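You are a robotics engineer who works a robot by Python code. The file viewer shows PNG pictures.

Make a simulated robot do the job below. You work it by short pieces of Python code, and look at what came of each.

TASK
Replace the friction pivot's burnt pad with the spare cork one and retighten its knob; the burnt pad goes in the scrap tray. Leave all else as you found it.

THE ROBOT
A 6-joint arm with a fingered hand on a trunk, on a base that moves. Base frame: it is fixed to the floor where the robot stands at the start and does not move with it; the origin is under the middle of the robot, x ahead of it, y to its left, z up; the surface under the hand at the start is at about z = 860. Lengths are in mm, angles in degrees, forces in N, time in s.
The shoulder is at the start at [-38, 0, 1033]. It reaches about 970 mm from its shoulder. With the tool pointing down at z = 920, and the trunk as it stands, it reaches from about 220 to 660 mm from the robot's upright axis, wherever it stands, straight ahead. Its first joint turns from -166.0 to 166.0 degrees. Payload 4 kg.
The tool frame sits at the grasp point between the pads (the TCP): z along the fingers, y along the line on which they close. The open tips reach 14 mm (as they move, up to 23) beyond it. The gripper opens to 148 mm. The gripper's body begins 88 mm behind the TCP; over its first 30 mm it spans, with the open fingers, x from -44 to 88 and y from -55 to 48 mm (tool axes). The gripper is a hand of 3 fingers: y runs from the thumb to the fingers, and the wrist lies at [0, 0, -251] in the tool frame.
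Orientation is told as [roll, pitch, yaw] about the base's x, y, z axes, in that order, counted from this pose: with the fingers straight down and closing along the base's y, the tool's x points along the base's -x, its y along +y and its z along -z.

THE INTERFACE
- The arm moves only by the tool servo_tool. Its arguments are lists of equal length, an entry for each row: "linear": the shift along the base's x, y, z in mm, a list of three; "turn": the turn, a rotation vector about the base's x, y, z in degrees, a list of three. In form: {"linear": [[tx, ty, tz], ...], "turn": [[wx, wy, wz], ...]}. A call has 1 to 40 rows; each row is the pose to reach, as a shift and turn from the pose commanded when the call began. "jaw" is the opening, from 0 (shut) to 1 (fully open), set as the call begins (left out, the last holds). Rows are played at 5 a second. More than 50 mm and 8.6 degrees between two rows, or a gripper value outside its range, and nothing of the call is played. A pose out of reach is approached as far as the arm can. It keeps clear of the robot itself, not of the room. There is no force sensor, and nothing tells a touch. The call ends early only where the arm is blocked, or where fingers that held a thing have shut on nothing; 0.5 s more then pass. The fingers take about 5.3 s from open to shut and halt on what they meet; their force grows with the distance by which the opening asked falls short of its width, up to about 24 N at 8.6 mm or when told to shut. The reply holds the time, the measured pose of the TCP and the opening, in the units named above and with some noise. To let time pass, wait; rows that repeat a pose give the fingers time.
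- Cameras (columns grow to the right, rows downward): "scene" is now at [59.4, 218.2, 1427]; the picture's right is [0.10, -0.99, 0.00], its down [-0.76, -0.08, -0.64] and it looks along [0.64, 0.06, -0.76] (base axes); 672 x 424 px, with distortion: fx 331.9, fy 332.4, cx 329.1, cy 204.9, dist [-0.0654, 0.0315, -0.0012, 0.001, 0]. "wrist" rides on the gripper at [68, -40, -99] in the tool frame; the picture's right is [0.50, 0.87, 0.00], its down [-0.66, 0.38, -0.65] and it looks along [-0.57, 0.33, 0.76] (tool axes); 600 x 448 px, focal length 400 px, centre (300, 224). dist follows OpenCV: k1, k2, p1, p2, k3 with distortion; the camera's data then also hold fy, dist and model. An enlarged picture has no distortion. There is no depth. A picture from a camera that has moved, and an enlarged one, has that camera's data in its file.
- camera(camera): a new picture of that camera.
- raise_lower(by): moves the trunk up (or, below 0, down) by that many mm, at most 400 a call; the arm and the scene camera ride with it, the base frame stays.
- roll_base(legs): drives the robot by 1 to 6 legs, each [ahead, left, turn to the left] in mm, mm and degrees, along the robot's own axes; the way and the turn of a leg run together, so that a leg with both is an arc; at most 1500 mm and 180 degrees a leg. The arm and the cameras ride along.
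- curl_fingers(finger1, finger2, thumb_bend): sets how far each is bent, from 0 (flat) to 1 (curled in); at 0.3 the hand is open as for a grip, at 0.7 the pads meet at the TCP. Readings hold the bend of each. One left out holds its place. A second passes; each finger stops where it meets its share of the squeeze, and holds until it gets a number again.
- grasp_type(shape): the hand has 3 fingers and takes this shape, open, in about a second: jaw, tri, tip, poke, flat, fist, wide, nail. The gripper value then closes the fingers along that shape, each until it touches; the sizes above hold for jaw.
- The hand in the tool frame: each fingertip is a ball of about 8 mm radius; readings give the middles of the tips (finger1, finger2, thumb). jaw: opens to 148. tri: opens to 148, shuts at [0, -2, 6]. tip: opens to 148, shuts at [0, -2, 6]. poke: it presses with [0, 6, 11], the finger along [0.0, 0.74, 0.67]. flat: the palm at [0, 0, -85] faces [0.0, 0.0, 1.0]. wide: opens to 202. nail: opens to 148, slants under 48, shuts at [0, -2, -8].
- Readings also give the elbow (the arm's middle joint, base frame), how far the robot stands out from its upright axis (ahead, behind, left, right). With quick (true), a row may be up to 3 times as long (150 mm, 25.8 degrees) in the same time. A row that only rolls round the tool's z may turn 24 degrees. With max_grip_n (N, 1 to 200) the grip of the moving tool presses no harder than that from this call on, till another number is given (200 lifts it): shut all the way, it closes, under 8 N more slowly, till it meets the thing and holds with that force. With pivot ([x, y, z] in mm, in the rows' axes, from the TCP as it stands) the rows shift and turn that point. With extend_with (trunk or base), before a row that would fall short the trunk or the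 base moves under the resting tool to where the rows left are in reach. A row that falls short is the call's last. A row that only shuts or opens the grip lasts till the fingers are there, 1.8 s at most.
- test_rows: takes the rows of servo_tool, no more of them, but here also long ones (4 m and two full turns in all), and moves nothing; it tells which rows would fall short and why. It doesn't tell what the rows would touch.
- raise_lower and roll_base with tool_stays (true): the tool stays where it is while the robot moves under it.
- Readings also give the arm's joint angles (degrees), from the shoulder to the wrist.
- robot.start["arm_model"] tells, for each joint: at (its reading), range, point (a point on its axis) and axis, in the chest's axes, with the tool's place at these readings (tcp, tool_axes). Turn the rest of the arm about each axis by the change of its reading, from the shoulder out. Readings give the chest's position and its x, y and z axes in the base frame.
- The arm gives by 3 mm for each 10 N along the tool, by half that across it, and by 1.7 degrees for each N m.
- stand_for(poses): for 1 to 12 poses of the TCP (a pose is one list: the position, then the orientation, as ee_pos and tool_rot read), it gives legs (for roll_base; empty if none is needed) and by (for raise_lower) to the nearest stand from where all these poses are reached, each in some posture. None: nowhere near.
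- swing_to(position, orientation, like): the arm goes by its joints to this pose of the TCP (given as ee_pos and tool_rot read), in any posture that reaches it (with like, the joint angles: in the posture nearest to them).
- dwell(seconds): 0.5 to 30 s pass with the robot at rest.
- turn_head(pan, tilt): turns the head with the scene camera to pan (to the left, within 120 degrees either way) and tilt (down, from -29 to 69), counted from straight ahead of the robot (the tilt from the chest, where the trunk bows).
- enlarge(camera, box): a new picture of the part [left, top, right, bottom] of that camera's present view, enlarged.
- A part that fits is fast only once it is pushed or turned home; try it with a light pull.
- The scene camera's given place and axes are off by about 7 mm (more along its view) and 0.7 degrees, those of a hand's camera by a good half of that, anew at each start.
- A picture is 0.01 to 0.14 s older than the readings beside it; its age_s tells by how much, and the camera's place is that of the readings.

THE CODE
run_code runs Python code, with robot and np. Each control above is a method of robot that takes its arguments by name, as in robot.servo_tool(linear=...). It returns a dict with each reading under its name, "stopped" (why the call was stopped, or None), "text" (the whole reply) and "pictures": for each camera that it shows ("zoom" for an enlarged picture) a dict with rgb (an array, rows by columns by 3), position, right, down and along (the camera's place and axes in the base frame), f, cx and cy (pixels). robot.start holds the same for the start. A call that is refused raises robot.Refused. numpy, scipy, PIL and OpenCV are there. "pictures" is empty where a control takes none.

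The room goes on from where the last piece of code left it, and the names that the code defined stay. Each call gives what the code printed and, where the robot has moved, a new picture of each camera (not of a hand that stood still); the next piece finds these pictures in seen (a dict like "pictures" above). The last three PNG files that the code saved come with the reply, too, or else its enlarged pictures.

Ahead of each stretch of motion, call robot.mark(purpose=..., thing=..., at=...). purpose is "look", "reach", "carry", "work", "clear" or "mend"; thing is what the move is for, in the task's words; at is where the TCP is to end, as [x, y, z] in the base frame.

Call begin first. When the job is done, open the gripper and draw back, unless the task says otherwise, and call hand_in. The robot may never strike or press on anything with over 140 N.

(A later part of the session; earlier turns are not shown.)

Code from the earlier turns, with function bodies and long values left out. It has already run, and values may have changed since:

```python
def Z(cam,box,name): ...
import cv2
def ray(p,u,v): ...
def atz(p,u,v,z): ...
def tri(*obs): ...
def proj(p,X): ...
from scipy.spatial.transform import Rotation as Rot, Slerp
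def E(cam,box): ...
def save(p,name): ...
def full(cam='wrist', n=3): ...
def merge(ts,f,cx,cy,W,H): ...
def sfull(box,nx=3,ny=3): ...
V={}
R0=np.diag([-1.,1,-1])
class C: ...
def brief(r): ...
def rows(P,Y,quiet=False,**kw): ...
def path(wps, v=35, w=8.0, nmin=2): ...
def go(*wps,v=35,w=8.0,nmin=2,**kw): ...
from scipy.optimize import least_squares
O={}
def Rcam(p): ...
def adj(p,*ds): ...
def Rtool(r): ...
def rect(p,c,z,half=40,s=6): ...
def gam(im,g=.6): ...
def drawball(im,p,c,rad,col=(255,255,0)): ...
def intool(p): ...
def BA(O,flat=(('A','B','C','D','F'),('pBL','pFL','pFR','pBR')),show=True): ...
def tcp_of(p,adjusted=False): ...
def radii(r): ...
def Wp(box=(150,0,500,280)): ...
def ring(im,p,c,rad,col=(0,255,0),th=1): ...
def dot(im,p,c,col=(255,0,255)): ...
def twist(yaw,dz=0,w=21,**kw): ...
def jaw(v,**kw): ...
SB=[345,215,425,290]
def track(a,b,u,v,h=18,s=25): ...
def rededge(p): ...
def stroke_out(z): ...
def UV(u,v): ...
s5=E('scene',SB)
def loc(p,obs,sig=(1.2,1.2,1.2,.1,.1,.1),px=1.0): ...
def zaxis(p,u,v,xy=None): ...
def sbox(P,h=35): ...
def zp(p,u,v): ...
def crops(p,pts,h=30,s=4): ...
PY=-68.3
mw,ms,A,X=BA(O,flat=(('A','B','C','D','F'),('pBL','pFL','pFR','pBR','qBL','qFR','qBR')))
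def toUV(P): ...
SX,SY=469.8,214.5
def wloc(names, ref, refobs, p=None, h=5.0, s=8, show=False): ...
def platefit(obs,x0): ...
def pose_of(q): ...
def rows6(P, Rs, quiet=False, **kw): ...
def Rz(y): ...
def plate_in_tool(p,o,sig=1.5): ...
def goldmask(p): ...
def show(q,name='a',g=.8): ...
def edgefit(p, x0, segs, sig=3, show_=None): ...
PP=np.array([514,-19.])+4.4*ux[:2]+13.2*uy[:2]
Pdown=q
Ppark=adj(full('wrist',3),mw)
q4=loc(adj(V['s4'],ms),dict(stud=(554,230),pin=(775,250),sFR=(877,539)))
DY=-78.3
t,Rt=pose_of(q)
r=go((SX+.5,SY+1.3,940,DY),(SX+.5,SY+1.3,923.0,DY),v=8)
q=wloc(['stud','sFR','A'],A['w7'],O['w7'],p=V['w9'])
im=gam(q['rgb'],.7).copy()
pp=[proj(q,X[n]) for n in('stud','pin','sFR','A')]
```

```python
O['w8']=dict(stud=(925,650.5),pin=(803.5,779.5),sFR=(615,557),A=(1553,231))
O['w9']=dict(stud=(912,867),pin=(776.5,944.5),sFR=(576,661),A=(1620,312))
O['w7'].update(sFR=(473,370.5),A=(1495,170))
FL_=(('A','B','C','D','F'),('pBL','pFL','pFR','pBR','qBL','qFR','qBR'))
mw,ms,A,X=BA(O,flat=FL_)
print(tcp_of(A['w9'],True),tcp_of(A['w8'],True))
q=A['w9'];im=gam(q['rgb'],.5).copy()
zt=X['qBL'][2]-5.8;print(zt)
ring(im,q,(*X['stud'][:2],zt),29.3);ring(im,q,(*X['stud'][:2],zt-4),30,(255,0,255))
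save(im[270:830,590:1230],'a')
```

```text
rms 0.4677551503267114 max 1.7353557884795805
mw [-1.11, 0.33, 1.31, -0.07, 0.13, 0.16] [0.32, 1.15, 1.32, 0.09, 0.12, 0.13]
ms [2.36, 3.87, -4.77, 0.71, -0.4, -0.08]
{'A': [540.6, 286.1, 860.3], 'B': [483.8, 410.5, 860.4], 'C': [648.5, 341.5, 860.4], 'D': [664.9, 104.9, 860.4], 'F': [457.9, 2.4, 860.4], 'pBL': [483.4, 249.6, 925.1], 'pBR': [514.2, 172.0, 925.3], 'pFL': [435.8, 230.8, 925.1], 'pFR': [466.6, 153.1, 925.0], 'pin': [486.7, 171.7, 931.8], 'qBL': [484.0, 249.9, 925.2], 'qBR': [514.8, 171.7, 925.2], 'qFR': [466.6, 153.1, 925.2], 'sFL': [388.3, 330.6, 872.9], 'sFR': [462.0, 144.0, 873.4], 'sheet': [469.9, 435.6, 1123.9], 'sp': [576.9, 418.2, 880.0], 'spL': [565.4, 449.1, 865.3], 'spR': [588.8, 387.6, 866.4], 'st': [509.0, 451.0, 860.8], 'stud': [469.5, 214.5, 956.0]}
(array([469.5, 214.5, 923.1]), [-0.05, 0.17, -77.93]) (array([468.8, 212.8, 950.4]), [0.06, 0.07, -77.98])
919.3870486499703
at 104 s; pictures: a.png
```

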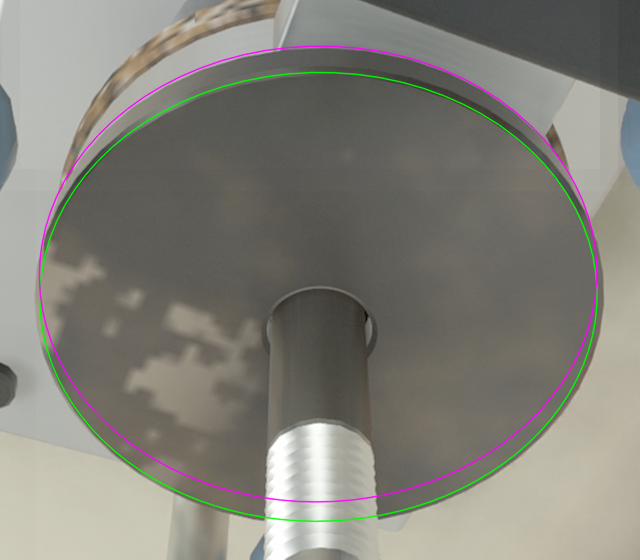

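```python
SX,SY=469.55,214.5
r=jaw(0,max_grip_n=8);print(radii(r))
DB=(170,60,450,330)
d0=Wp(DB);s_a=E('scene',SB)
robot.mark(purpose='carry',thing="burnt pad",at=[SX,SY,975])
r=go((*C.p[:2],932,DY),v=3);print(radii(r))
d1=Wp(DB);s_b=E('scene',SB)
for n,uv in dict(screw=(489,344),block=(180,334),block2=(137,343)).items(): print(n,track(s_a,s_b,*uv))
save(np.hstack([gam(d0['rgb']),gam(d1['rgb'])]),'a');save(s_b,'b')
```

```text
t 105.2 pos [469.4, 214.6, 923.4] rot [0.0, 0.1, -78.0] w 53.4 tips [[30.0, 16.7, 6.1], [-30.2, 17.0, 6.5], [0.0, -35.2, 6.1]] j [-23.1, 9.8, 0.0, 111.4, -5.4, 49.0, 14.3] stop None
[34.3, 34.7, 35.2]
t 106.5 pos [469.9, 215.3, 932.9] rot [0.0, 0.1, -78.0] w 53.5 tips [[30.0, 16.7, 6.1], [-30.2, 17.0, 6.5], [0.0, -35.2, 6.1]] j [-23.1, 9.2, 0.0, 110.7, -5.3, 50.4, 14.2] stop None
[34.3, 34.7, 35.2]
screw (0.0, -0.0, 1.0)
block (0.0, -0.0, 0.99)
block2 (0.0, -0.0, 0.99)
at 107 s; pictures: scene, wrist, a.png, b.png
```

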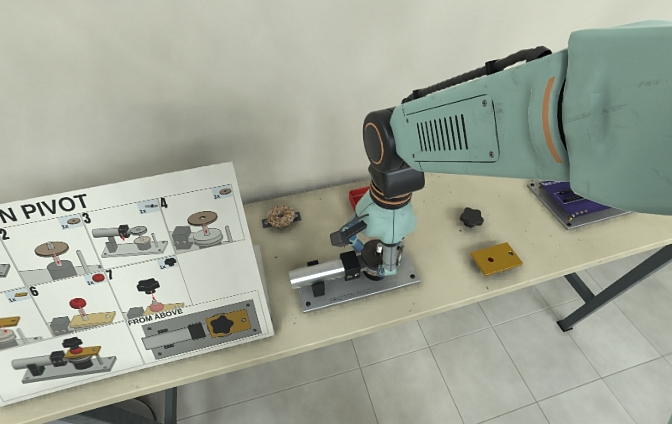

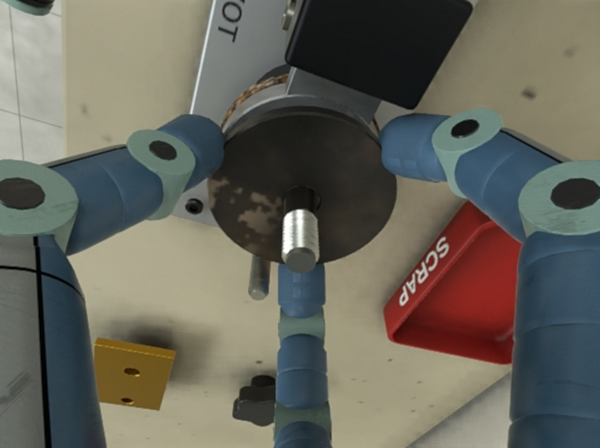

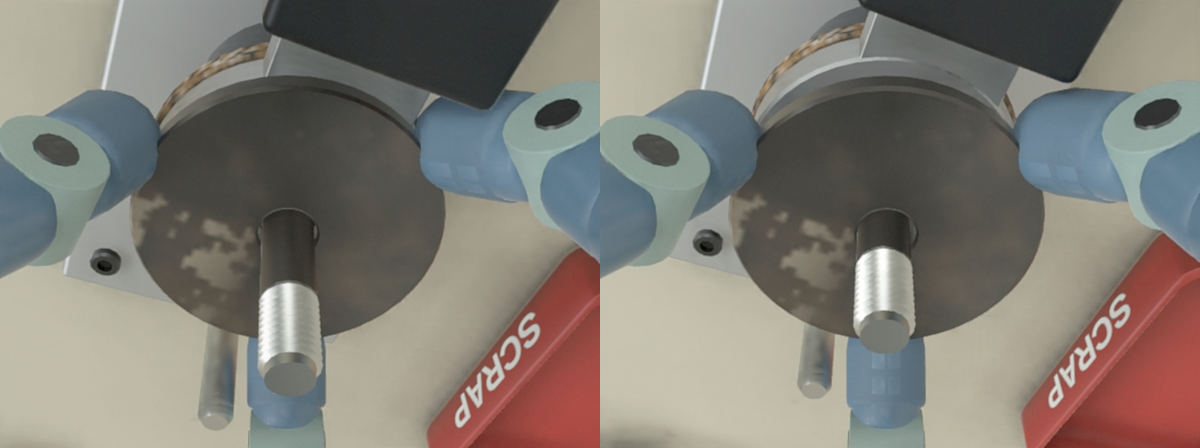

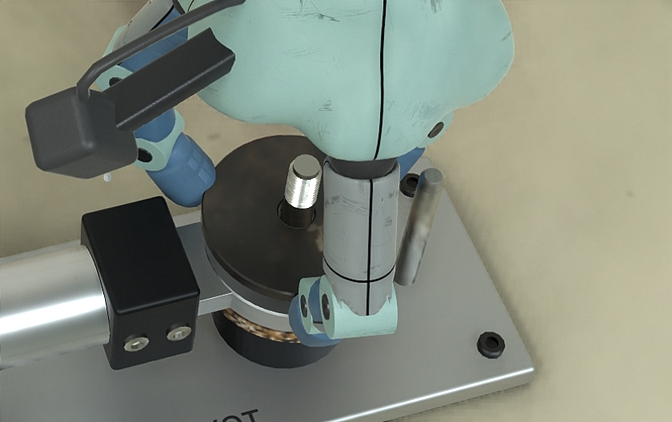

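```python
xy=C.p[:2]+[-.5,-.6]
r=go((*xy,935,DY),(*xy,975,DY),v=6);print(radii(r))
Dup=adj(full('wrist',3),mw)
print(tri((A['s1'],916,208),(A['w2'],973,660),(A['s0'],942,199)),tri((A['s1'],606,103),(A['w2'],1393,508),(A['w0'],437,573)))
im=rect(A['s1'],(620,215),882,90,3).copy()
for k in range(-80,81,20):
    cv2.line(im,(270+3*k,0),(270+3*k,540),(255,255,255),1);cv2.line(im,(0,270+3*k),(540,270+3*k),(255,255,255),1)
save(im,'a')
```

```text
t 108.6 pos [468.8, 214.9, 973.7] rot [0.0, 0.1, -78.0] w 53.6 tips [[30.0, 16.7, 6.1], [-30.2, 17.0, 6.5], [0.0, -35.2, 6.1]] j [-23.7, 5.9, 0.0, 107.7, -5.0, 56.7, 14.2] stop None
[34.3, 34.7, 35.2]
(array([608.3, 145.6, 888.1]), [0.1, 0.7, 0.6]) (array([654.9, 275.3, 886.2]), [0.7, 0.4, 0.3])
at 109 s; pictures: scene, wrist, a.png
```

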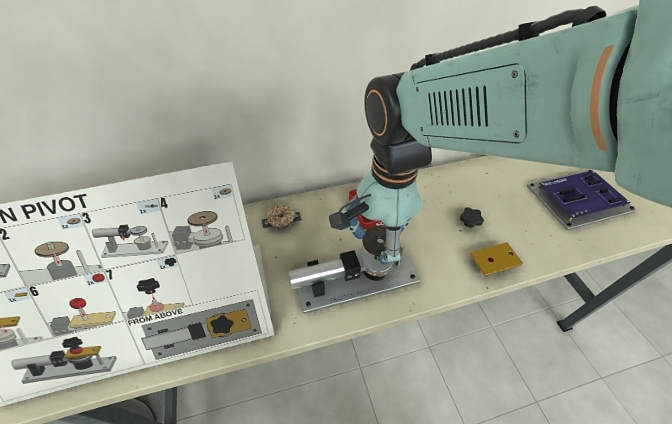

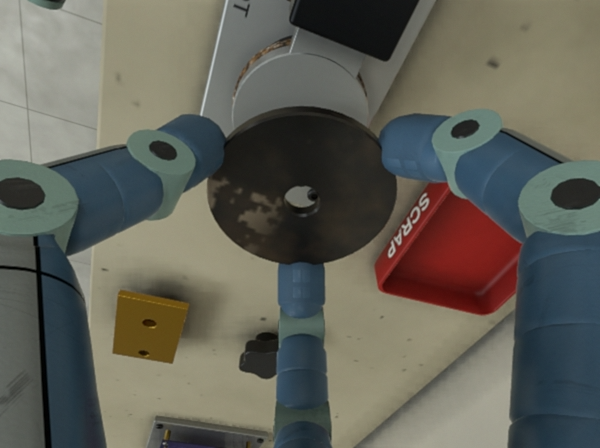

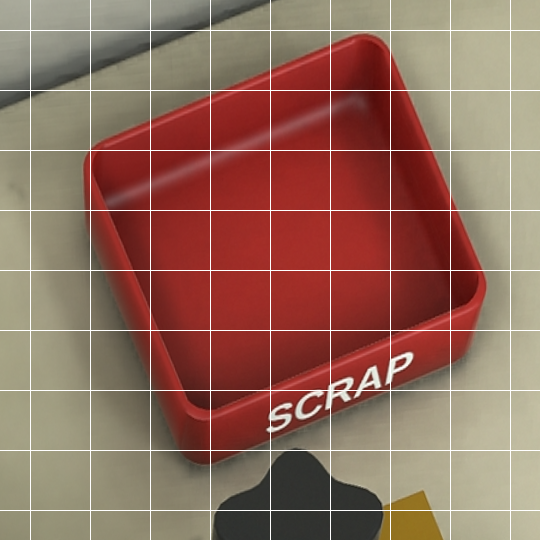

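```python
for uv in((115,387),(600,449),(1150,516)): print('table back',toUV(atz(A['w1'],*uv,860.3)))
for uv in((1000,1062),(1535,465),(1790,175)): print('table back',toUV(atz(A['w2'],*uv,860.3)))
print('spare',toUV(X['sp']),'sheet',toUV(X['sheet']),'stand',toUV(X['st']),'tray',toUV([631.6,210.5]))
z=adj(E('scene',[320,50,470,200]),ms);im=z['rgb'].copy()
Wc=C.p+[0,0,251]
for rr in(40,50,60,70): drawball(im,z,Wc,rr)
for h,rr in((110,48),(150,40),(200,45)): ring(im,z,C.p+[0,0,h],rr)
save(im,'a')
save(np.hstack([cv2.resize(gam(A['w1']['rgb'][400:520,520:700]),None,fx=3,fy=3),cv2.resize(gam(A['w2']['rgb'][700:820,1180:1360]),None,fx=3,fy=3)]),'b')
```

```text
table back [122.  243.6]
table back [-64.2 244.2]
table back [-293.8  243.2]
table back [371.1 243.3]
table back [ -9.1 244.2]
table back [-106.8  243.2]
spare [-149.7  175. ] sheet [-205.3   82. ] stand [-205.2  124. ] tray [ 63.6 149.1]
at 109 s; pictures: a.png, b.png
```

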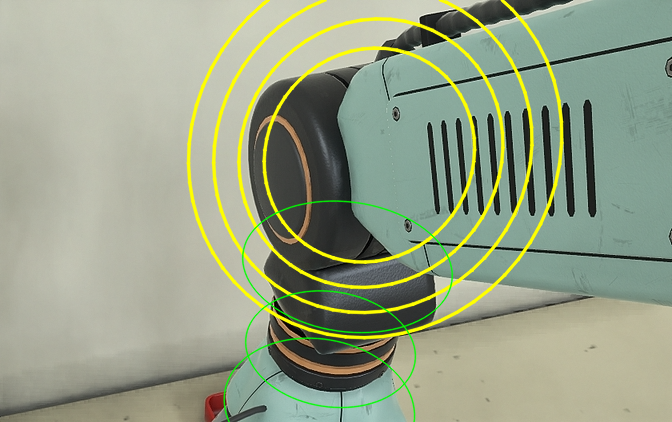

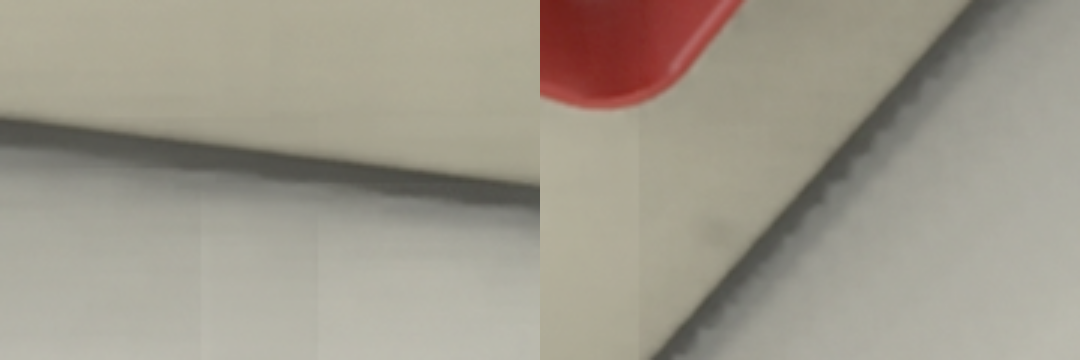

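```python
TP=UV(63.6,141)
robot.mark(purpose='carry',thing="burnt pad",at=[*TP,879])
r=go((*UV(25,55),978,-52),(*TP,935,-12),(*TP,908,-8.3),v=32);print(radii(r))
q=adj(full('wrist',2),mw);print(tcp_of(q,True),C.p)
z=adj(E('scene',sbox([*TP,890],38)),ms)
t,Rt=pose_of(q)
ims=[]
for p in(q,z):
    im=gam(p['rgb'],.8).copy()
    P=np.array([[*UV(63.6+a*53,149.1+b*47),887] for a,b in((1,1),(1,-1),(-1,-1),(-1,1))])
    cv2.polylines(im,[np.round(proj(p,P)).astype(np.int32)],True,(0,255,0),1)
    for tp in r['fingertips']:
        c=t+Rt@(np.array(tp)*44/35);ring(im,p,(*c[:2],887),10,(255,255,0))
    ims.append(im)
save(cv2.resize(ims[0],None,fx=.6,fy=.6,interpolation=cv2.INTER_AREA),'a');save(ims[1],'b')
```

```text
t 111.3 pos [623.4, 207.5, 905.3] rot [-0.1, 0.1, -8.3] w 53.7 tips [[30.0, 16.7, 6.1], [-30.2, 17.0, 6.5], [0.0, -35.2, 6.1]] j [-16.3, 30.4, 0.0, 78.7, -3.5, 60.9, -63.8] stop None
[34.3, 34.7, 35.2]
(array([623. , 208.5, 905.8]), [-0.08, 0.14, -8.36]) [624.1 207.5 908. ]
at 111 s; pictures: scene, wrist, a.png, b.png
```

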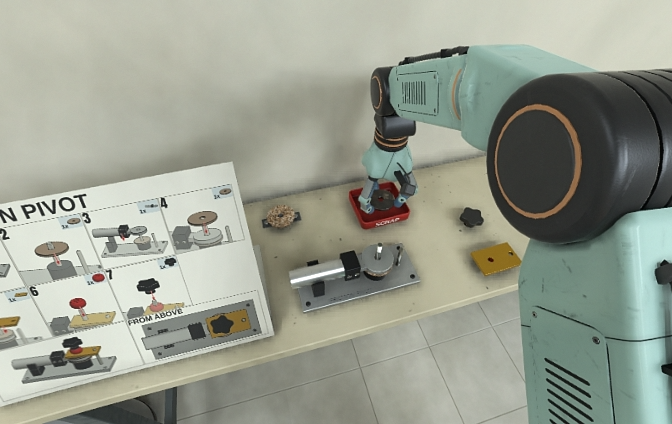

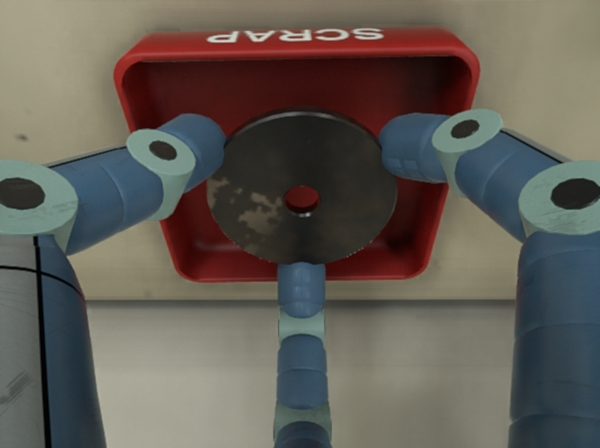

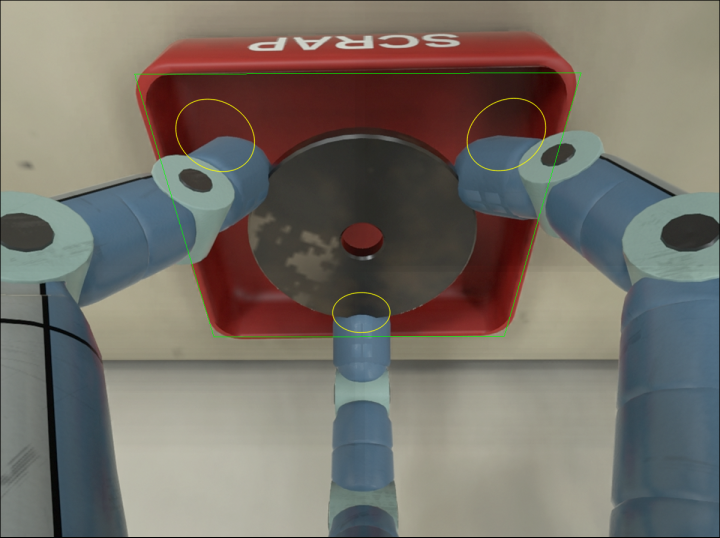

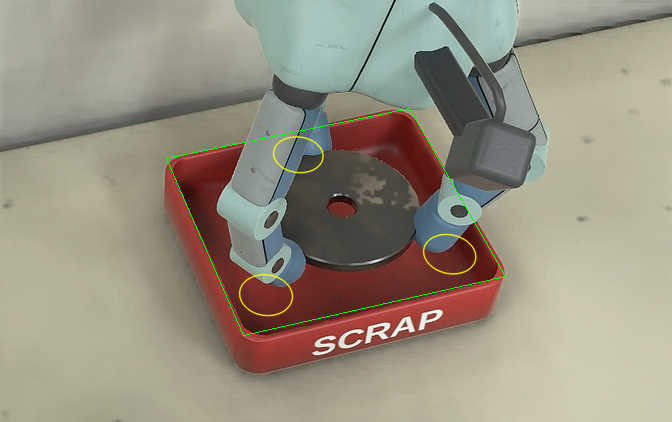

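```python
TP=UV(64,140)
r=go((*TP,879.5,-8.3),v=9)
robot.mark(purpose='clear',thing="burnt pad",at=[*TP,925])
r=jaw(0.43);print(radii(r))
save(E('scene',sbox([*TP,890],38)),'b')
CP=X['sp'][:2].copy();CY=51.7
robot.mark(purpose='reach',thing="spare cork pad",at=[*CP,880])
wps=[(*TP,925,-8.3),(*UV(20,140),940,18),(*UV(-70,150),938,48),(*UV(-125,172),925,CY),(*CP,908,CY)]
P,Y=path(wps,v=32)
print(robot.test_rows(linear=(np.vstack([P,[*CP,878]])-C.p).tolist(),turn=[[0,0,float(y-C.yaw)] for y in [*Y,CY]])['text'])
```

```text
t 112.5 pos [622.3, 205.8, 878.7] rot [-0.1, 0.0, -8.4] w 53.5 tips [[30.0, 16.7, 6.1], [-30.2, 17.0, 6.5], [0.0, -35.2, 6.1]] j [-16.0, 31.9, 0.0, 80.6, -3.5, 57.4, -63.8] stop None
t 113.7 pos [621.9, 205.7, 878.8] rot [0.0, 0.1, -8.4] w 62.3 tips [[33.2, 20.1, 6.1], [-34.0, 19.7, 5.5], [0.3, -38.5, 7.6]] j [-16.0, 31.8, 0.0, 80.7, -3.5, 57.4, -63.9] stop None
[38.8, 39.3, 38.5]
every row is in reach
fingertips at the last pose, as now bent (base frame): [[540.0, 403.0, 872.0], [582.0, 456.0, 872.0], [607.0, 393.0, 872.0]]
at 114 s; pictures: scene, wrist, b.png
```

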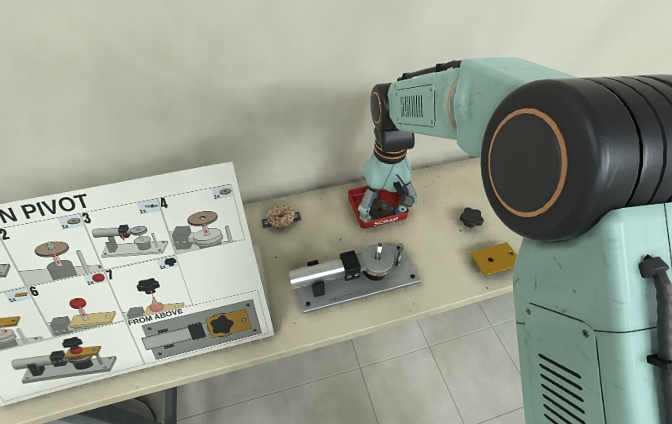

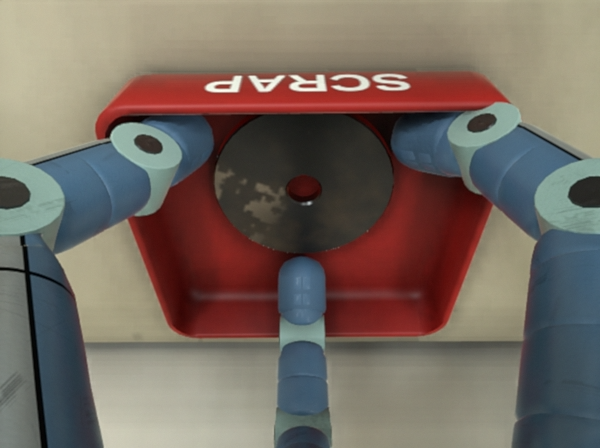

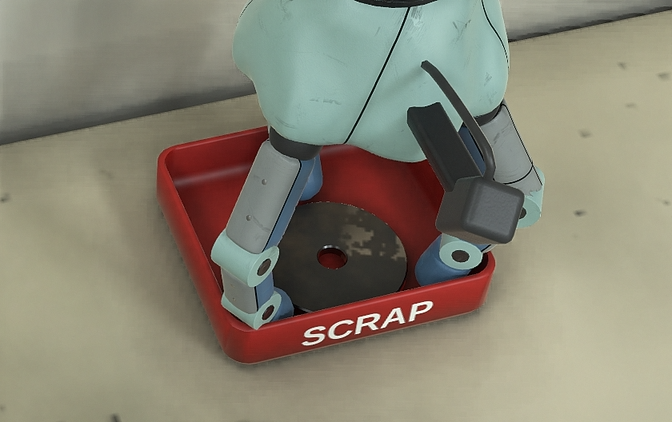

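```python
robot.mark(purpose='clear',thing="burnt pad",at=[*TP,910])
r=go((*TP,910,-8.3),v=18,quiet=True)
robot.mark(purpose='reach',thing="spare cork pad",at=[*CP,880])
r=go((*UV(40,140),935,8),(*UV(-70,150),938,48),(*UV(-125,172),925,CY),(*CP,908,CY),v=32,jaw=0.48)
V['w10']=full('wrist',3);q=adj(V['w10'],mw);print(tcp_of(q,True))
im=gam(q['rgb'],.8).copy()
save(im[100:900,500:1300],'a')
V['s5']=E('scene',sbox([*CP,878],20));save(V['s5'],'b')
print({n:proj(q,X[n]) for n in('sp','spR','spL','st','B','C')})
```

```text
t 117.3 pos [574.6, 414.9, 909.1] rot [0.1, 0.1, 51.7] w 69.8 tips [[37.7, 22.1, 6.0], [-37.3, 21.9, 5.3], [-0.1, -42.4, 6.3]] j [-36.7, 39.4, 0.0, 64.2, -6.9, 68.1, -102.8] stop None
(array([575. , 416.2, 908.6]), [-0.05, 0.03, 51.66])
{'sp': array([893.6, 490.6]), 'spR': array([752.6, 218.3]), 'spL': array([1001.3,  603.5]), 'st': array([1381. ,  550.4]), 'B': array([1625.3,  258.3]), 'C': array([  68.8, -174.8])}
at 117 s; pictures: scene, wrist, a.png, b.png
```

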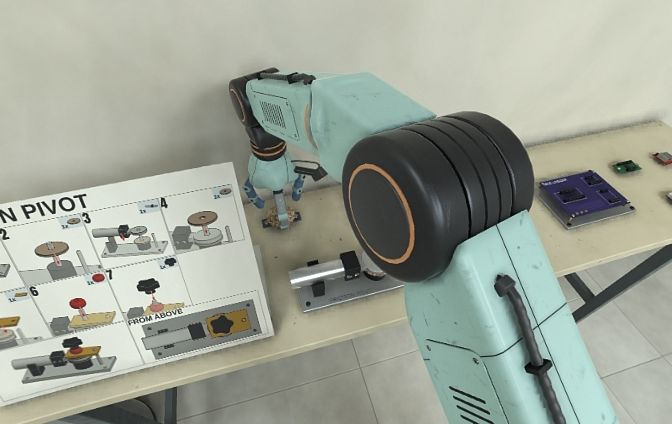

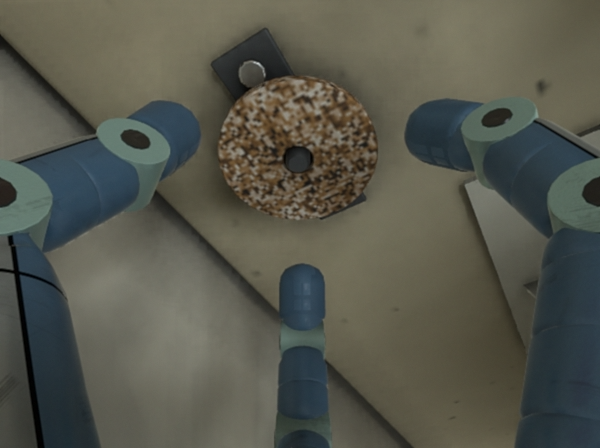

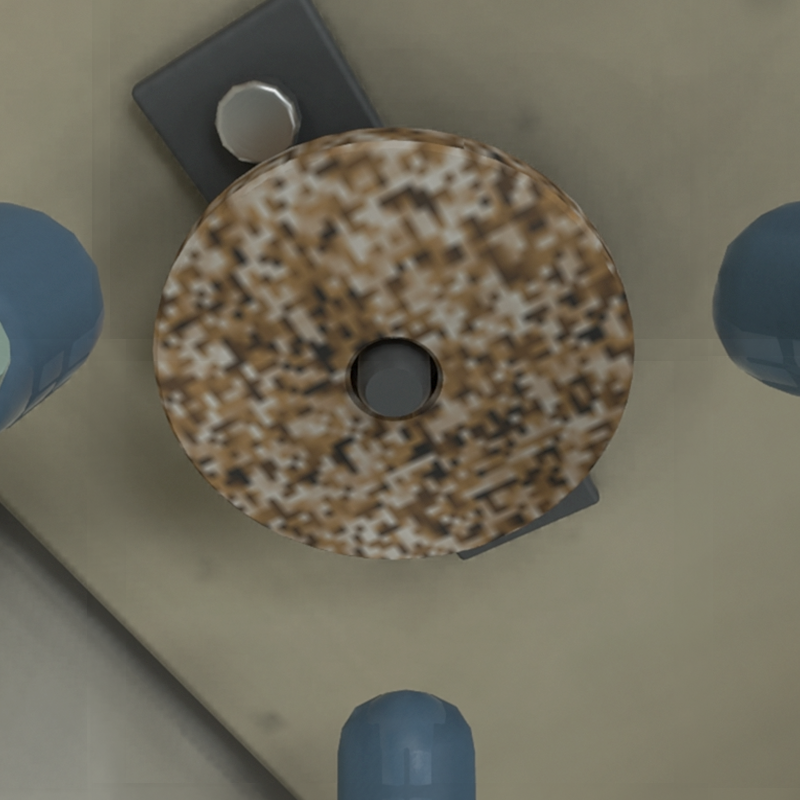

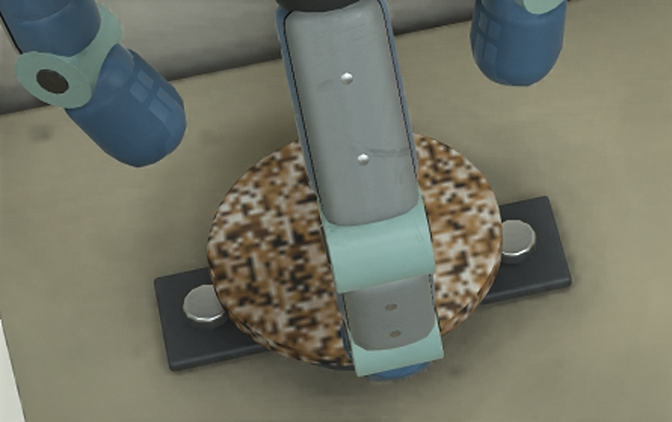

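```python
def padfit(p,L,Rr,T,B,th=4.0):
    c=intool(p);t=np.linspace(0,2*np.pi,720)
    M=np.vstack([np.stack([rr*np.cos(t),rr*np.sin(t),dz+0*t],1) for rr,dz in((29.3,0),(30,.7),(30,th-.7),(29.3,th))])
    def res(x):
        u=proj(c,M+x);return np.array([u[:,0].min()-L,u[:,0].max()-Rr,u[:,1].min()-T,u[:,1].max()-B])
    s=least_squares(res,[0,0,10.]);print('pad top in tool',s.x,'res',s.fun);return s.x
padfit(V['w9'],626,1193,317,791)
x=padfit(q,653,1134,227,659);t,Rt=pose_of(q);print(t+Rt@x)
x=padfit(q,653,1134,227,659,5);print(t+Rt@x)
O['w10']=dict(sp=(894,490),spR=(754,224),B=(1627,261))
save(crops(q,list(O['w10'].values()),50,2),'a')
mw,ms,A,X=BA(O,flat=FL_,show=False);print(tcp_of(A['w10'],True),X['sp'],mw)
for k in('s1','w1','w6'):
  for z in(874,876,878,880):
    a=cv2.GaussianBlur(cv2.cvtColor(rect(A['w10'],CP,z,19,6),cv2.COLOR_RGB2GRAY),(0,0),2);b=cv2.cvtColor(rect(A[k],CP,z,25,6),cv2.COLOR_RGB2GRAY)
    m=cv2.matchTemplate(b,a,cv2.TM_CCOEFF_NORMED);j,i=np.unravel_index(m.argmax(),m.shape);print(k,z,round(float(m.max()),2),round((j-36)/6,1),round((i-36)/6,1),end=' | ')
  print()
```

```text
pad top in tool [0.1 0.1 3.7] res [-1.   1.   1.  -1.4]
pad top in tool [-2.6 -0.3 31.3] res [-1.1  1.1  1.1 -1.4]
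[576.8 418.  877.3]
pad top in tool [-2.9 -0.1 31.6] res [-0.4  0.4  0.4 -0.5]
[576.9 418.4 877.1]
(array([575. , 416. , 908.7]), [-0.06, 0.03, 51.64]) [576.9 418.4 879.4] [-1.2  0.4  1.2 -0.   0.2  0.1]
s1 874 0.92 -2.3 0.5 | s1 876 0.95 -1.0 -0.2 | s1 878 0.95 0.3 -0.8 | s1 880 0.92 1.8 -1.5 | 
w1 874 0.95 -1.3 1.0 | w1 876 0.97 -0.7 0.2 | w1 878 0.97 0.0 -0.7 | w1 880 0.94 0.7 -1.5 | 
w6 874 0.97 -1.8 -3.3 | w6 876 0.97 -0.8 -1.5 | w6 878 0.97 0.0 0.2 | w6 880 0.96 1.0 1.8 |
at 117 s; pictures: a.png
```

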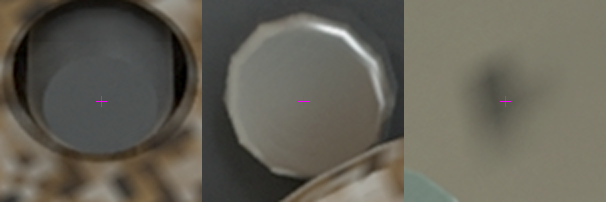

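```python
r=go((578.2,419.8,898,CY),(578.2,419.8,880.7,CY),v=8)
def padauto(p,x0,th=5.0,W=(18,5),skip=28,draw=None):
    c=intool(p);im=cv2.GaussianBlur(p['rgb'].astype(np.float32),(0,0),.7);x=np.array(x0,float)
    return x
def tex(ref,xr,p,x0,h=19,s=6):
    # place of the pad's top centre in the tool frame, by its texture against a reference view (both in the tool frame)
    cr=intool(ref);c=intool(p)
    g=np.arange(-26,26.01,.4);xx,yy=np.meshgrid(g,g);rr=np.hypot(xx,yy);m=(rr>9)&(rr<26)&~((np.abs(.5*xx+.866*yy)<8)&(-.866*xx+.5*yy>0))
    M=np.stack([xx[m],yy[m],0*xx[m]],1)
    from scipy.ndimage import map_coordinates
    x=np.r_[x0,0,0,0.] if len(x0)==3 else np.array(x0,float)
    for sg in(9,4,1.5):
        ga=cv2.GaussianBlur(cv2.cvtColor(ref['rgb'],cv2.COLOR_RGB2GRAY).astype(np.float32),(0,0),sg);gb=cv2.GaussianBlur(cv2.cvtColor(p['rgb'],cv2.COLOR_RGB2GRAY).astype(np.float32),(0,0),sg*1.15).astype(float)
        u=proj(cr,M+xr);a=map_coordinates(ga,[u[:,1],u[:,0]],order=1);a=(a-a.mean())/a.std()
        def res(x):
            u=proj(c,M@Rot.from_rotvec(np.radians(x[3:])).as_matrix().T+x[:3]);b=map_coordinates(gb,[u[:,1],u[:,0]],order=1)
            return np.r_[(b-b.mean())/b.std()-a,x[3:]*(3 if sg>2 else .3)]
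        s_=least_squares(res,x);x=s_.x
    print('pad top in tool',np.round(x,2).tolist(),'rms',round(float(np.sqrt(np.mean(s_.fun**2))),2));return x
xr=np.array([-2.9,-0.1,31.6])
q=adj(full('wrist',3),mw);print(tcp_of(q,True))
xp=tex(V['w10'],xr,q,[0,0,3.7]);show(q)
```

```text
t 118.8 pos [577.2, 418.3, 882.0] rot [0.1, 0.0, 51.7] w 69.8 tips [[37.7, 22.1, 6.0], [-37.3, 21.9, 5.3], [-0.1, -42.4, 6.3]] j [-36.6, 41.6, 0.0, 64.5, -6.9, 65.5, -102.6] stop None
(array([577.3, 420.8, 882.1]), [0.03, 0.04, 51.67])
pad top in tool [1.63, -1.08, 4.62, 0.03, 0.09, -0.04] rms 0.23
at 119 s; pictures: scene, wrist, a.png
```

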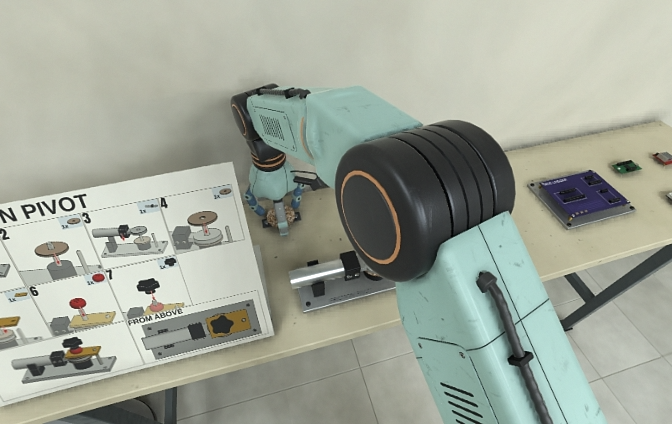

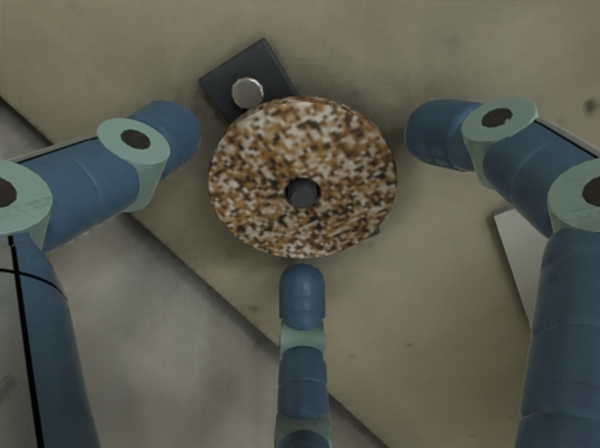

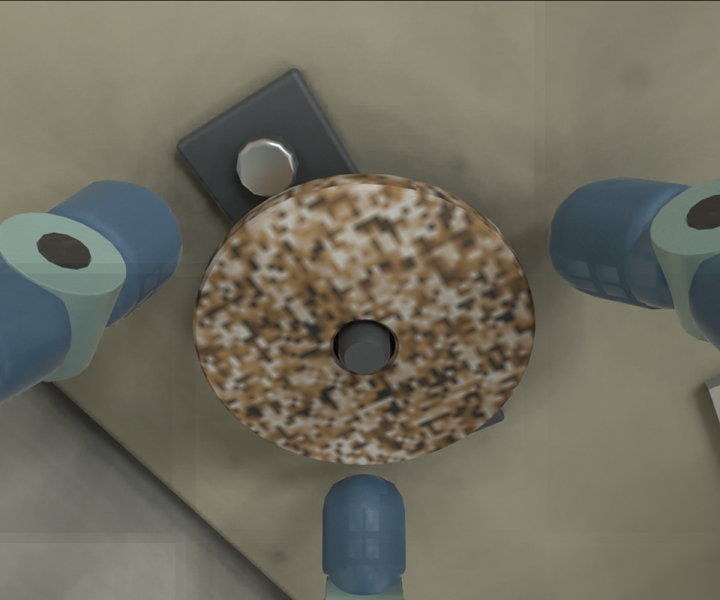

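```python
tp=C.p+[-0.1,-1.7,-0.9]
r=rows([tp],[CY],quiet=True)
r=jaw(0,max_grip_n=9);print(radii(r))
q=adj(full('wrist',3),mw);xp=tex(V['w10'],xr,q,[0,0,3.7])
if abs(xp[2]-3.7)<1.6 and 50<r['gripper_width']<62:
    robot.mark(purpose='carry',thing="spare cork pad",at=[SX,SY,923])
    r=go((*C.p[:2],905,CY),v=9)
    q=adj(full('wrist',3),mw);xp=tex(V['w10'],xr,q,xp)
show(q)
```

```text
t 120.8 pos [577.4, 416.9, 879.4] rot [0.1, 0.0, 51.7] w 54.8 tips [[31.0, 17.1, 4.4], [-31.1, 17.9, 5.9], [0.2, -33.8, 6.6]] j [-36.4, 41.5, 0.0, 65.2, -7.0, 65.0, -102.6] stop None
[35.4, 35.9, 33.8]
pad top in tool [-0.16, 0.94, 2.22, -0.32, 0.27, -0.66] rms 0.15
t 121.9 pos [578.9, 418.9, 904.9] rot [0.1, -0.1, 51.7] w 54.8 tips [[31.0, 17.1, 4.4], [-31.1, 17.9, 5.9], [0.2, -33.8, 6.6]] j [-36.6, 40.1, 0.0, 63.4, -6.8, 68.0, -102.8] stop None
pad top in tool [-0.1, 1.15, 2.16, -0.26, 0.22, -0.77] rms 0.14
at 122 s; pictures: scene, wrist, a.png
```

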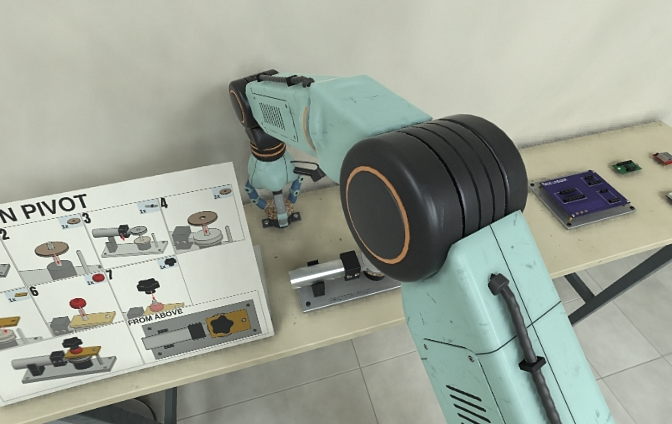

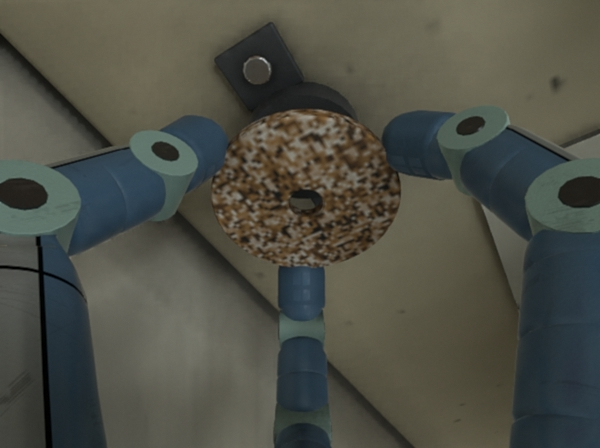

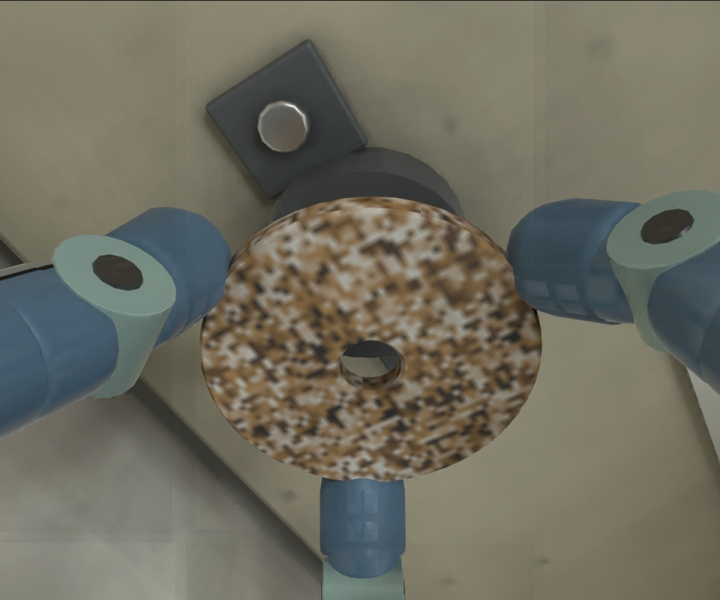

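```python
NY=41.7
def tcp_for(pt,yaw,xy=None):
    o=Rz(yaw).as_matrix()@R0@np.array(pt[:3]);return (np.array([SX,SY]) if xy is None else np.array(xy))-o[:2]
T=tcp_for(xp,NY)
r=go((*UV(-125,160),950,50),(*UV(-40,50),988,44),(*T,985,NY),(*T,969,NY),v=30)
p=full('wrist',3);q=adj(p,mw);xp=tex(V['w10'],xr,q,xp);print(tcp_of(q,True),T)
ns=('pin','sFL','A','spR');pp=[np.round(proj(q,X[n])) for n in ns];print(pp)
save(crops(q,pp,50,2),'b');save(E('scene',SB),'a')
```

```text
t 124.6 pos [470.8, 213.1, 968.8] rot [0.1, -0.1, 41.7] w 54.8 tips [[31.8, 17.0, 5.2], [-31.1, 17.9, 5.9], [0.2, -33.8, 6.6]] j [-23.2, 6.3, 0.0, 107.9, -4.9, 55.9, -105.9] stop None
pad top in tool [-0.15, 1.25, 2.15, -0.24, 0.21, -0.56] rms 0.28
(array([470.7, 212.4, 968.4]), [-0.05, -0.06, 41.64]) [470.2 213.6]
[array([650., 169.]), array([1449.,  657.]), array([709., 642.]), array([699., 964.])]
at 125 s; pictures: scene, wrist, b.png, a.png
```

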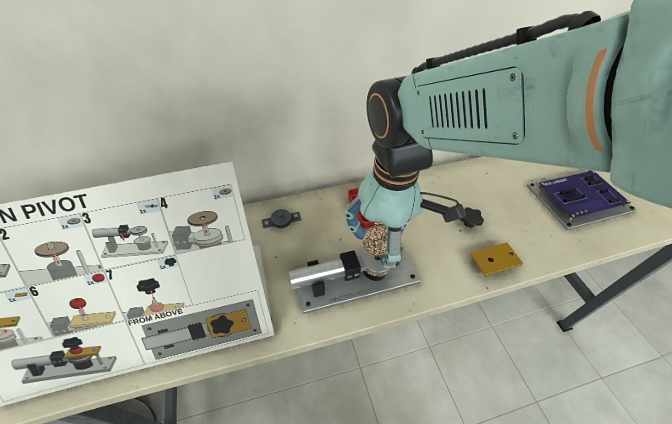

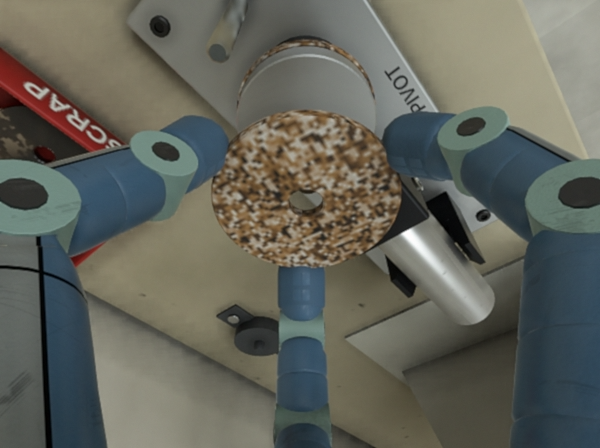

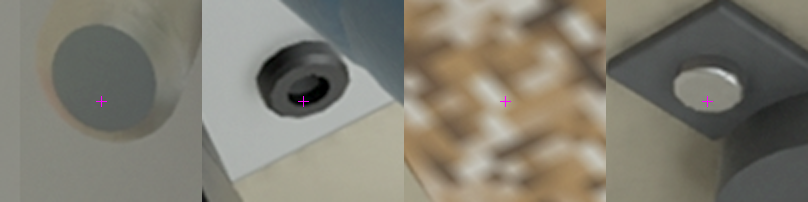

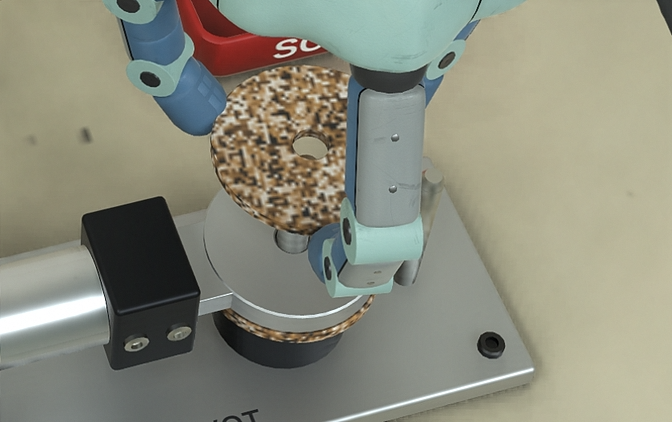

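```python
q1=loc(q,dict(pin=(651.5,157.5),sFL=(1451,650),spR=(699.5,958)))
t,Rt=pose_of(q1);H=t+Rt@xp[:3];print('tcp',t,'hole',H,'stud',X['stud'])
def sloc(box=[358,218,408,262]):
    s=E('scene',SB);obs={}
    for n,uv in dict(sFR=(490.3,342.3),A=(85,136)).items():
        d=track(s5,s,int(uv[0]),int(uv[1]));
        if d[2]>.9: obs[n]=(uv[0]+d[0],uv[1]+d[1])
    qs=loc(adj(s,ms),obs,px=.5)
    z=adj(E('scene',box),ms)
    for k in('position','right','down','along'): z[k]=qs[k]
    return z
zs=sloc();im=zs['rgb'].copy();ring(im,zs,H,6);ring(im,zs,H,29.3);ring(im,zs,X['stud'],4,(255,0,255));ring(im,zs,X['pin'],3,(255,0,255))
zw=adj(E('wrist',[255,160,355,235]),mw)
for k in('position','right','down','along'): zw[k]=q1[k]
im2=zw['rgb'].copy();ring(im2,zw,H,6.5);ring(im2,zw,X['stud'],4,(255,0,255))
save(im,'a');save(im2,'b')
```

```text
loc shift [0.4 0.7 0.7] [-0.09, -0.01, 0.01] res [0.0, -0.2, -0.4, 0.3, 0.4, 0.3]
tcp [471.2 213.3 969.2] hole [470.5 214.3 967.1] stud [469.5 214.5 956. ]
loc shift [-0.1 -0.   0.3] [0.04, 0.02, 0.08] res [-0.0, 0.3, 0.1, -0.3]
at 125 s; pictures: a.png, b.png
```

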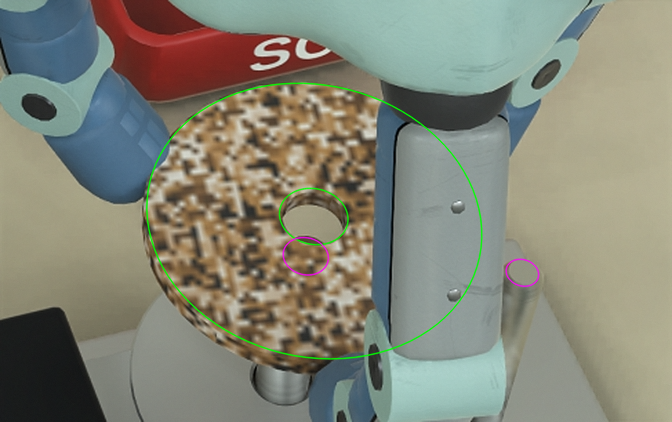

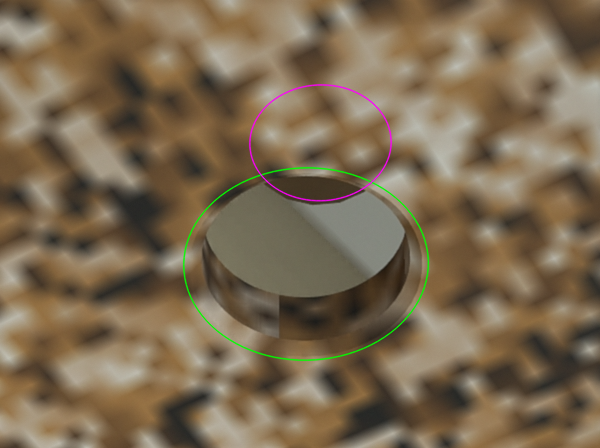

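```python
def follow(p0,obs0,p,h=22,s=30):
    # carry picked features from one located wrist picture to a new one
    q=adj(p,mw);obs={}
    for n,uv in obs0.items():
        u=np.round(proj(q,X[n])).astype(int);a=dict(rgb=cv2.getRectSubPix(p0['rgb'],(2*h+2*s+21,)*2,(float(uv[0]),float(uv[1]))));b=dict(rgb=cv2.getRectSubPix(p['rgb'],(2*h+2*s+21,)*2,(float(u[0]),float(u[1]))))
        hh=h+12 if n in('pin','stud') else h
        d=track(a,b,h+s+10,h+s+10,hh,s-5)
        if d[2]>.75: obs[n]=(u[0]+d[0],u[1]+d[1])
        else: print('lost',n,d)
    return loc(q,obs),obs
ob1=dict(pin=(651.5,157.5),sFL=(1451,650),spR=(699.5,958));pN=p
xy=C.p[:2]+[-.9,.2]
r=go((*xy,966,NY),(*xy,962.3,NY),v=3)
q,ob=follow(pN,ob1,full('wrist',3));xp=tex(V['w10'],xr,q,xp)
t,Rt=pose_of(q);H=t+Rt@xp[:3];print('tcp',t,'hole',H)
def wzoom(q,box):
    zw=E('wrist',box)
    for k in('position','right','down','along'): zw[k]=q[k]
    return zw
zw=wzoom(q,[255,160,355,235]);im2=zw['rgb'].copy();ring(im2,zw,H,6.3);ring(im2,zw,X['stud'],4,(255,0,255));save(im2,'a')
```

```text
t 125.7 pos [469.6, 212.1, 962.2] rot [0.0, 0.0, 41.7] w 54.9 tips [[31.8, 17.0, 5.2], [-31.1, 17.9, 5.9], [0.2, -33.8, 6.6]] j [-23.4, 6.5, 0.0, 108.8, -5.1, 54.8, -105.6] stop None
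loc shift [ 0.3 -0.1  0.2] [-0.07, -0.04, 0.02] res [0.1, -0.3, -0.4, 0.3, 0.2, 0.3]
pad top in tool [-0.25, 1.06, 1.83, -0.18, 0.22, -0.52] rms 0.23
tcp [469.  213.5 962.6] hole [468.5 214.5 960.8]
at 126 s; pictures: scene, wrist, a.png
```

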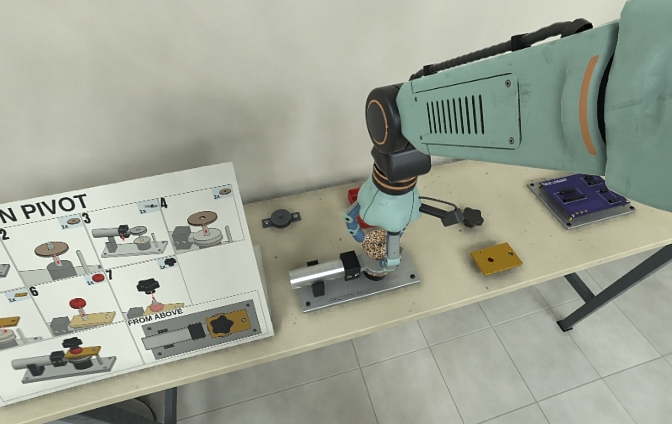

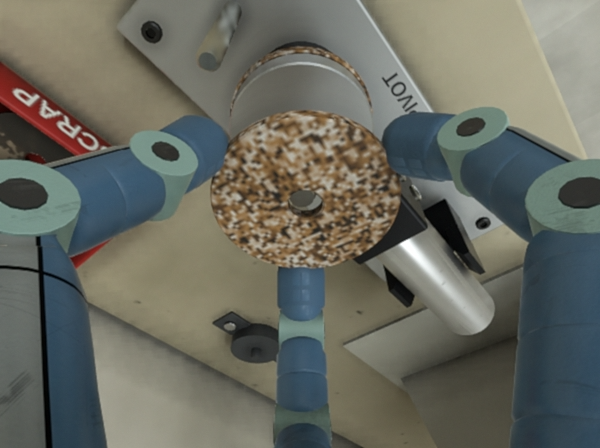

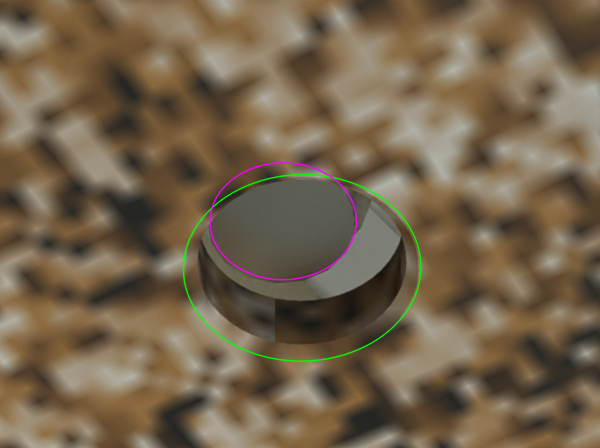

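```python
def padcheck():
    global q,xp,H,pN,ob1
    p=full('wrist',3);q,ob=follow(pN,ob1,p);xp=tex(V['w10'],xr,q,xp)
    t,Rt=pose_of(q);H=t+Rt@xp[:3];print('tcp',t,'hole',H,'cmd',C.p)
    zw=wzoom(q,[255,160,355,235]);im2=zw['rgb'].copy();ring(im2,zw,H,6.3);ring(im2,zw,X['stud'],4,(255,0,255));save(im2,'a')
xy=C.p[:2]+[.8,0]
r=rows([[*xy,962.3],[*xy,962.0],[*xy,961.2],[*xy,960.3]],[NY]*4)
padcheck()
```

```text
t 126.8 pos [469.4, 212.4, 961.1] rot [0.0, -0.1, 41.7] w 54.3 tips [[31.5, 19.3, 5.5], [-31.1, 17.9, 5.9], [0.2, -33.8, 6.6]] j [-23.2, 6.7, 0.0, 108.9, -5.0, 54.6, -105.8] stop None
loc shift [-0.2  1.3  1.1] [-0.09, -0.01, 0.03] res [0.1, -0.1, -0.2, 0.3, 0.0, 0.2]
pad top in tool [-0.11, 1.67, 2.13, 0.16, -0.17, -0.95] rms 0.2
tcp [469.8 212.8 960.8] hole [468.7 214.2 958.7] cmd [470.1 213.8 960.3]
at 127 s; pictures: scene, wrist, a.png
```

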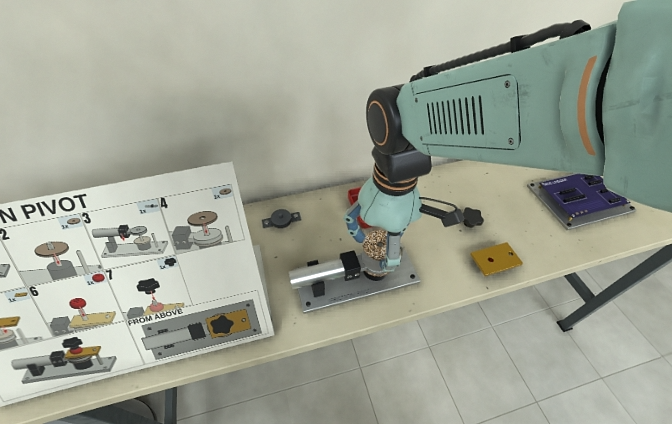

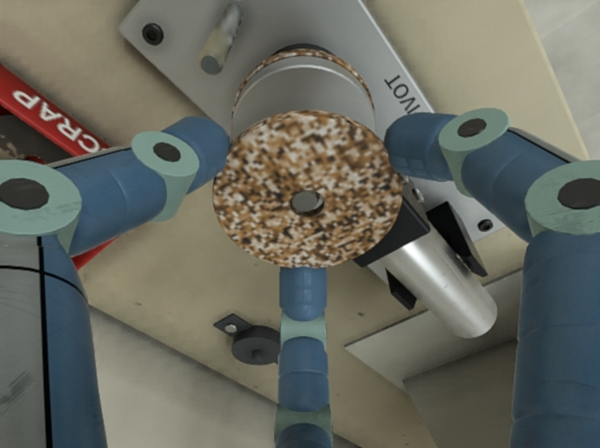

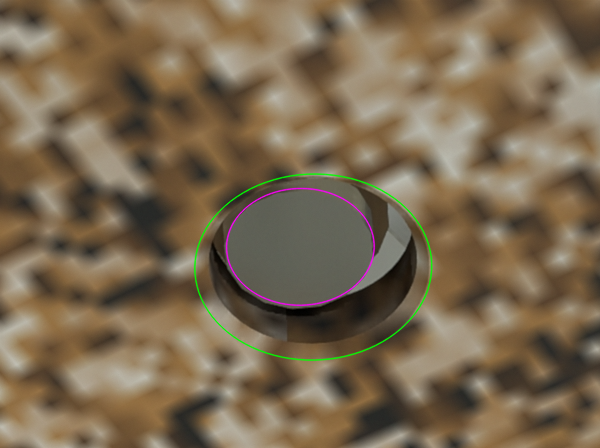

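```python
xy=C.p[:2]+[.6,.2]
r=go((*xy,958.5,NY),(*xy,945,NY),v=3.5)
padcheck()
```

```text
t 128.3 pos [470.3, 212.7, 945.7] rot [0.0, -0.1, 41.7] w 54.3 tips [[31.5, 19.3, 5.5], [-31.1, 17.9, 5.9], [0.2, -33.8, 6.6]] j [-23.0, 7.9, 0.0, 109.9, -5.1, 52.3, -105.7] stop None
loc shift [-0.3  1.7 -0. ] [-0.05, -0.06, -0.01] res [0.2, 0.1, -0.2, -0.3, -0.3, 0.4]
pad top in tool [0.08, 1.81, 1.95, 0.32, -0.29, -0.83] rms 0.27
tcp [469.9 213.1 945.9] hole [468.6 214.4 944. ] cmd [470.7 214.  945. ]
at 128 s; pictures: scene, wrist, a.png
```

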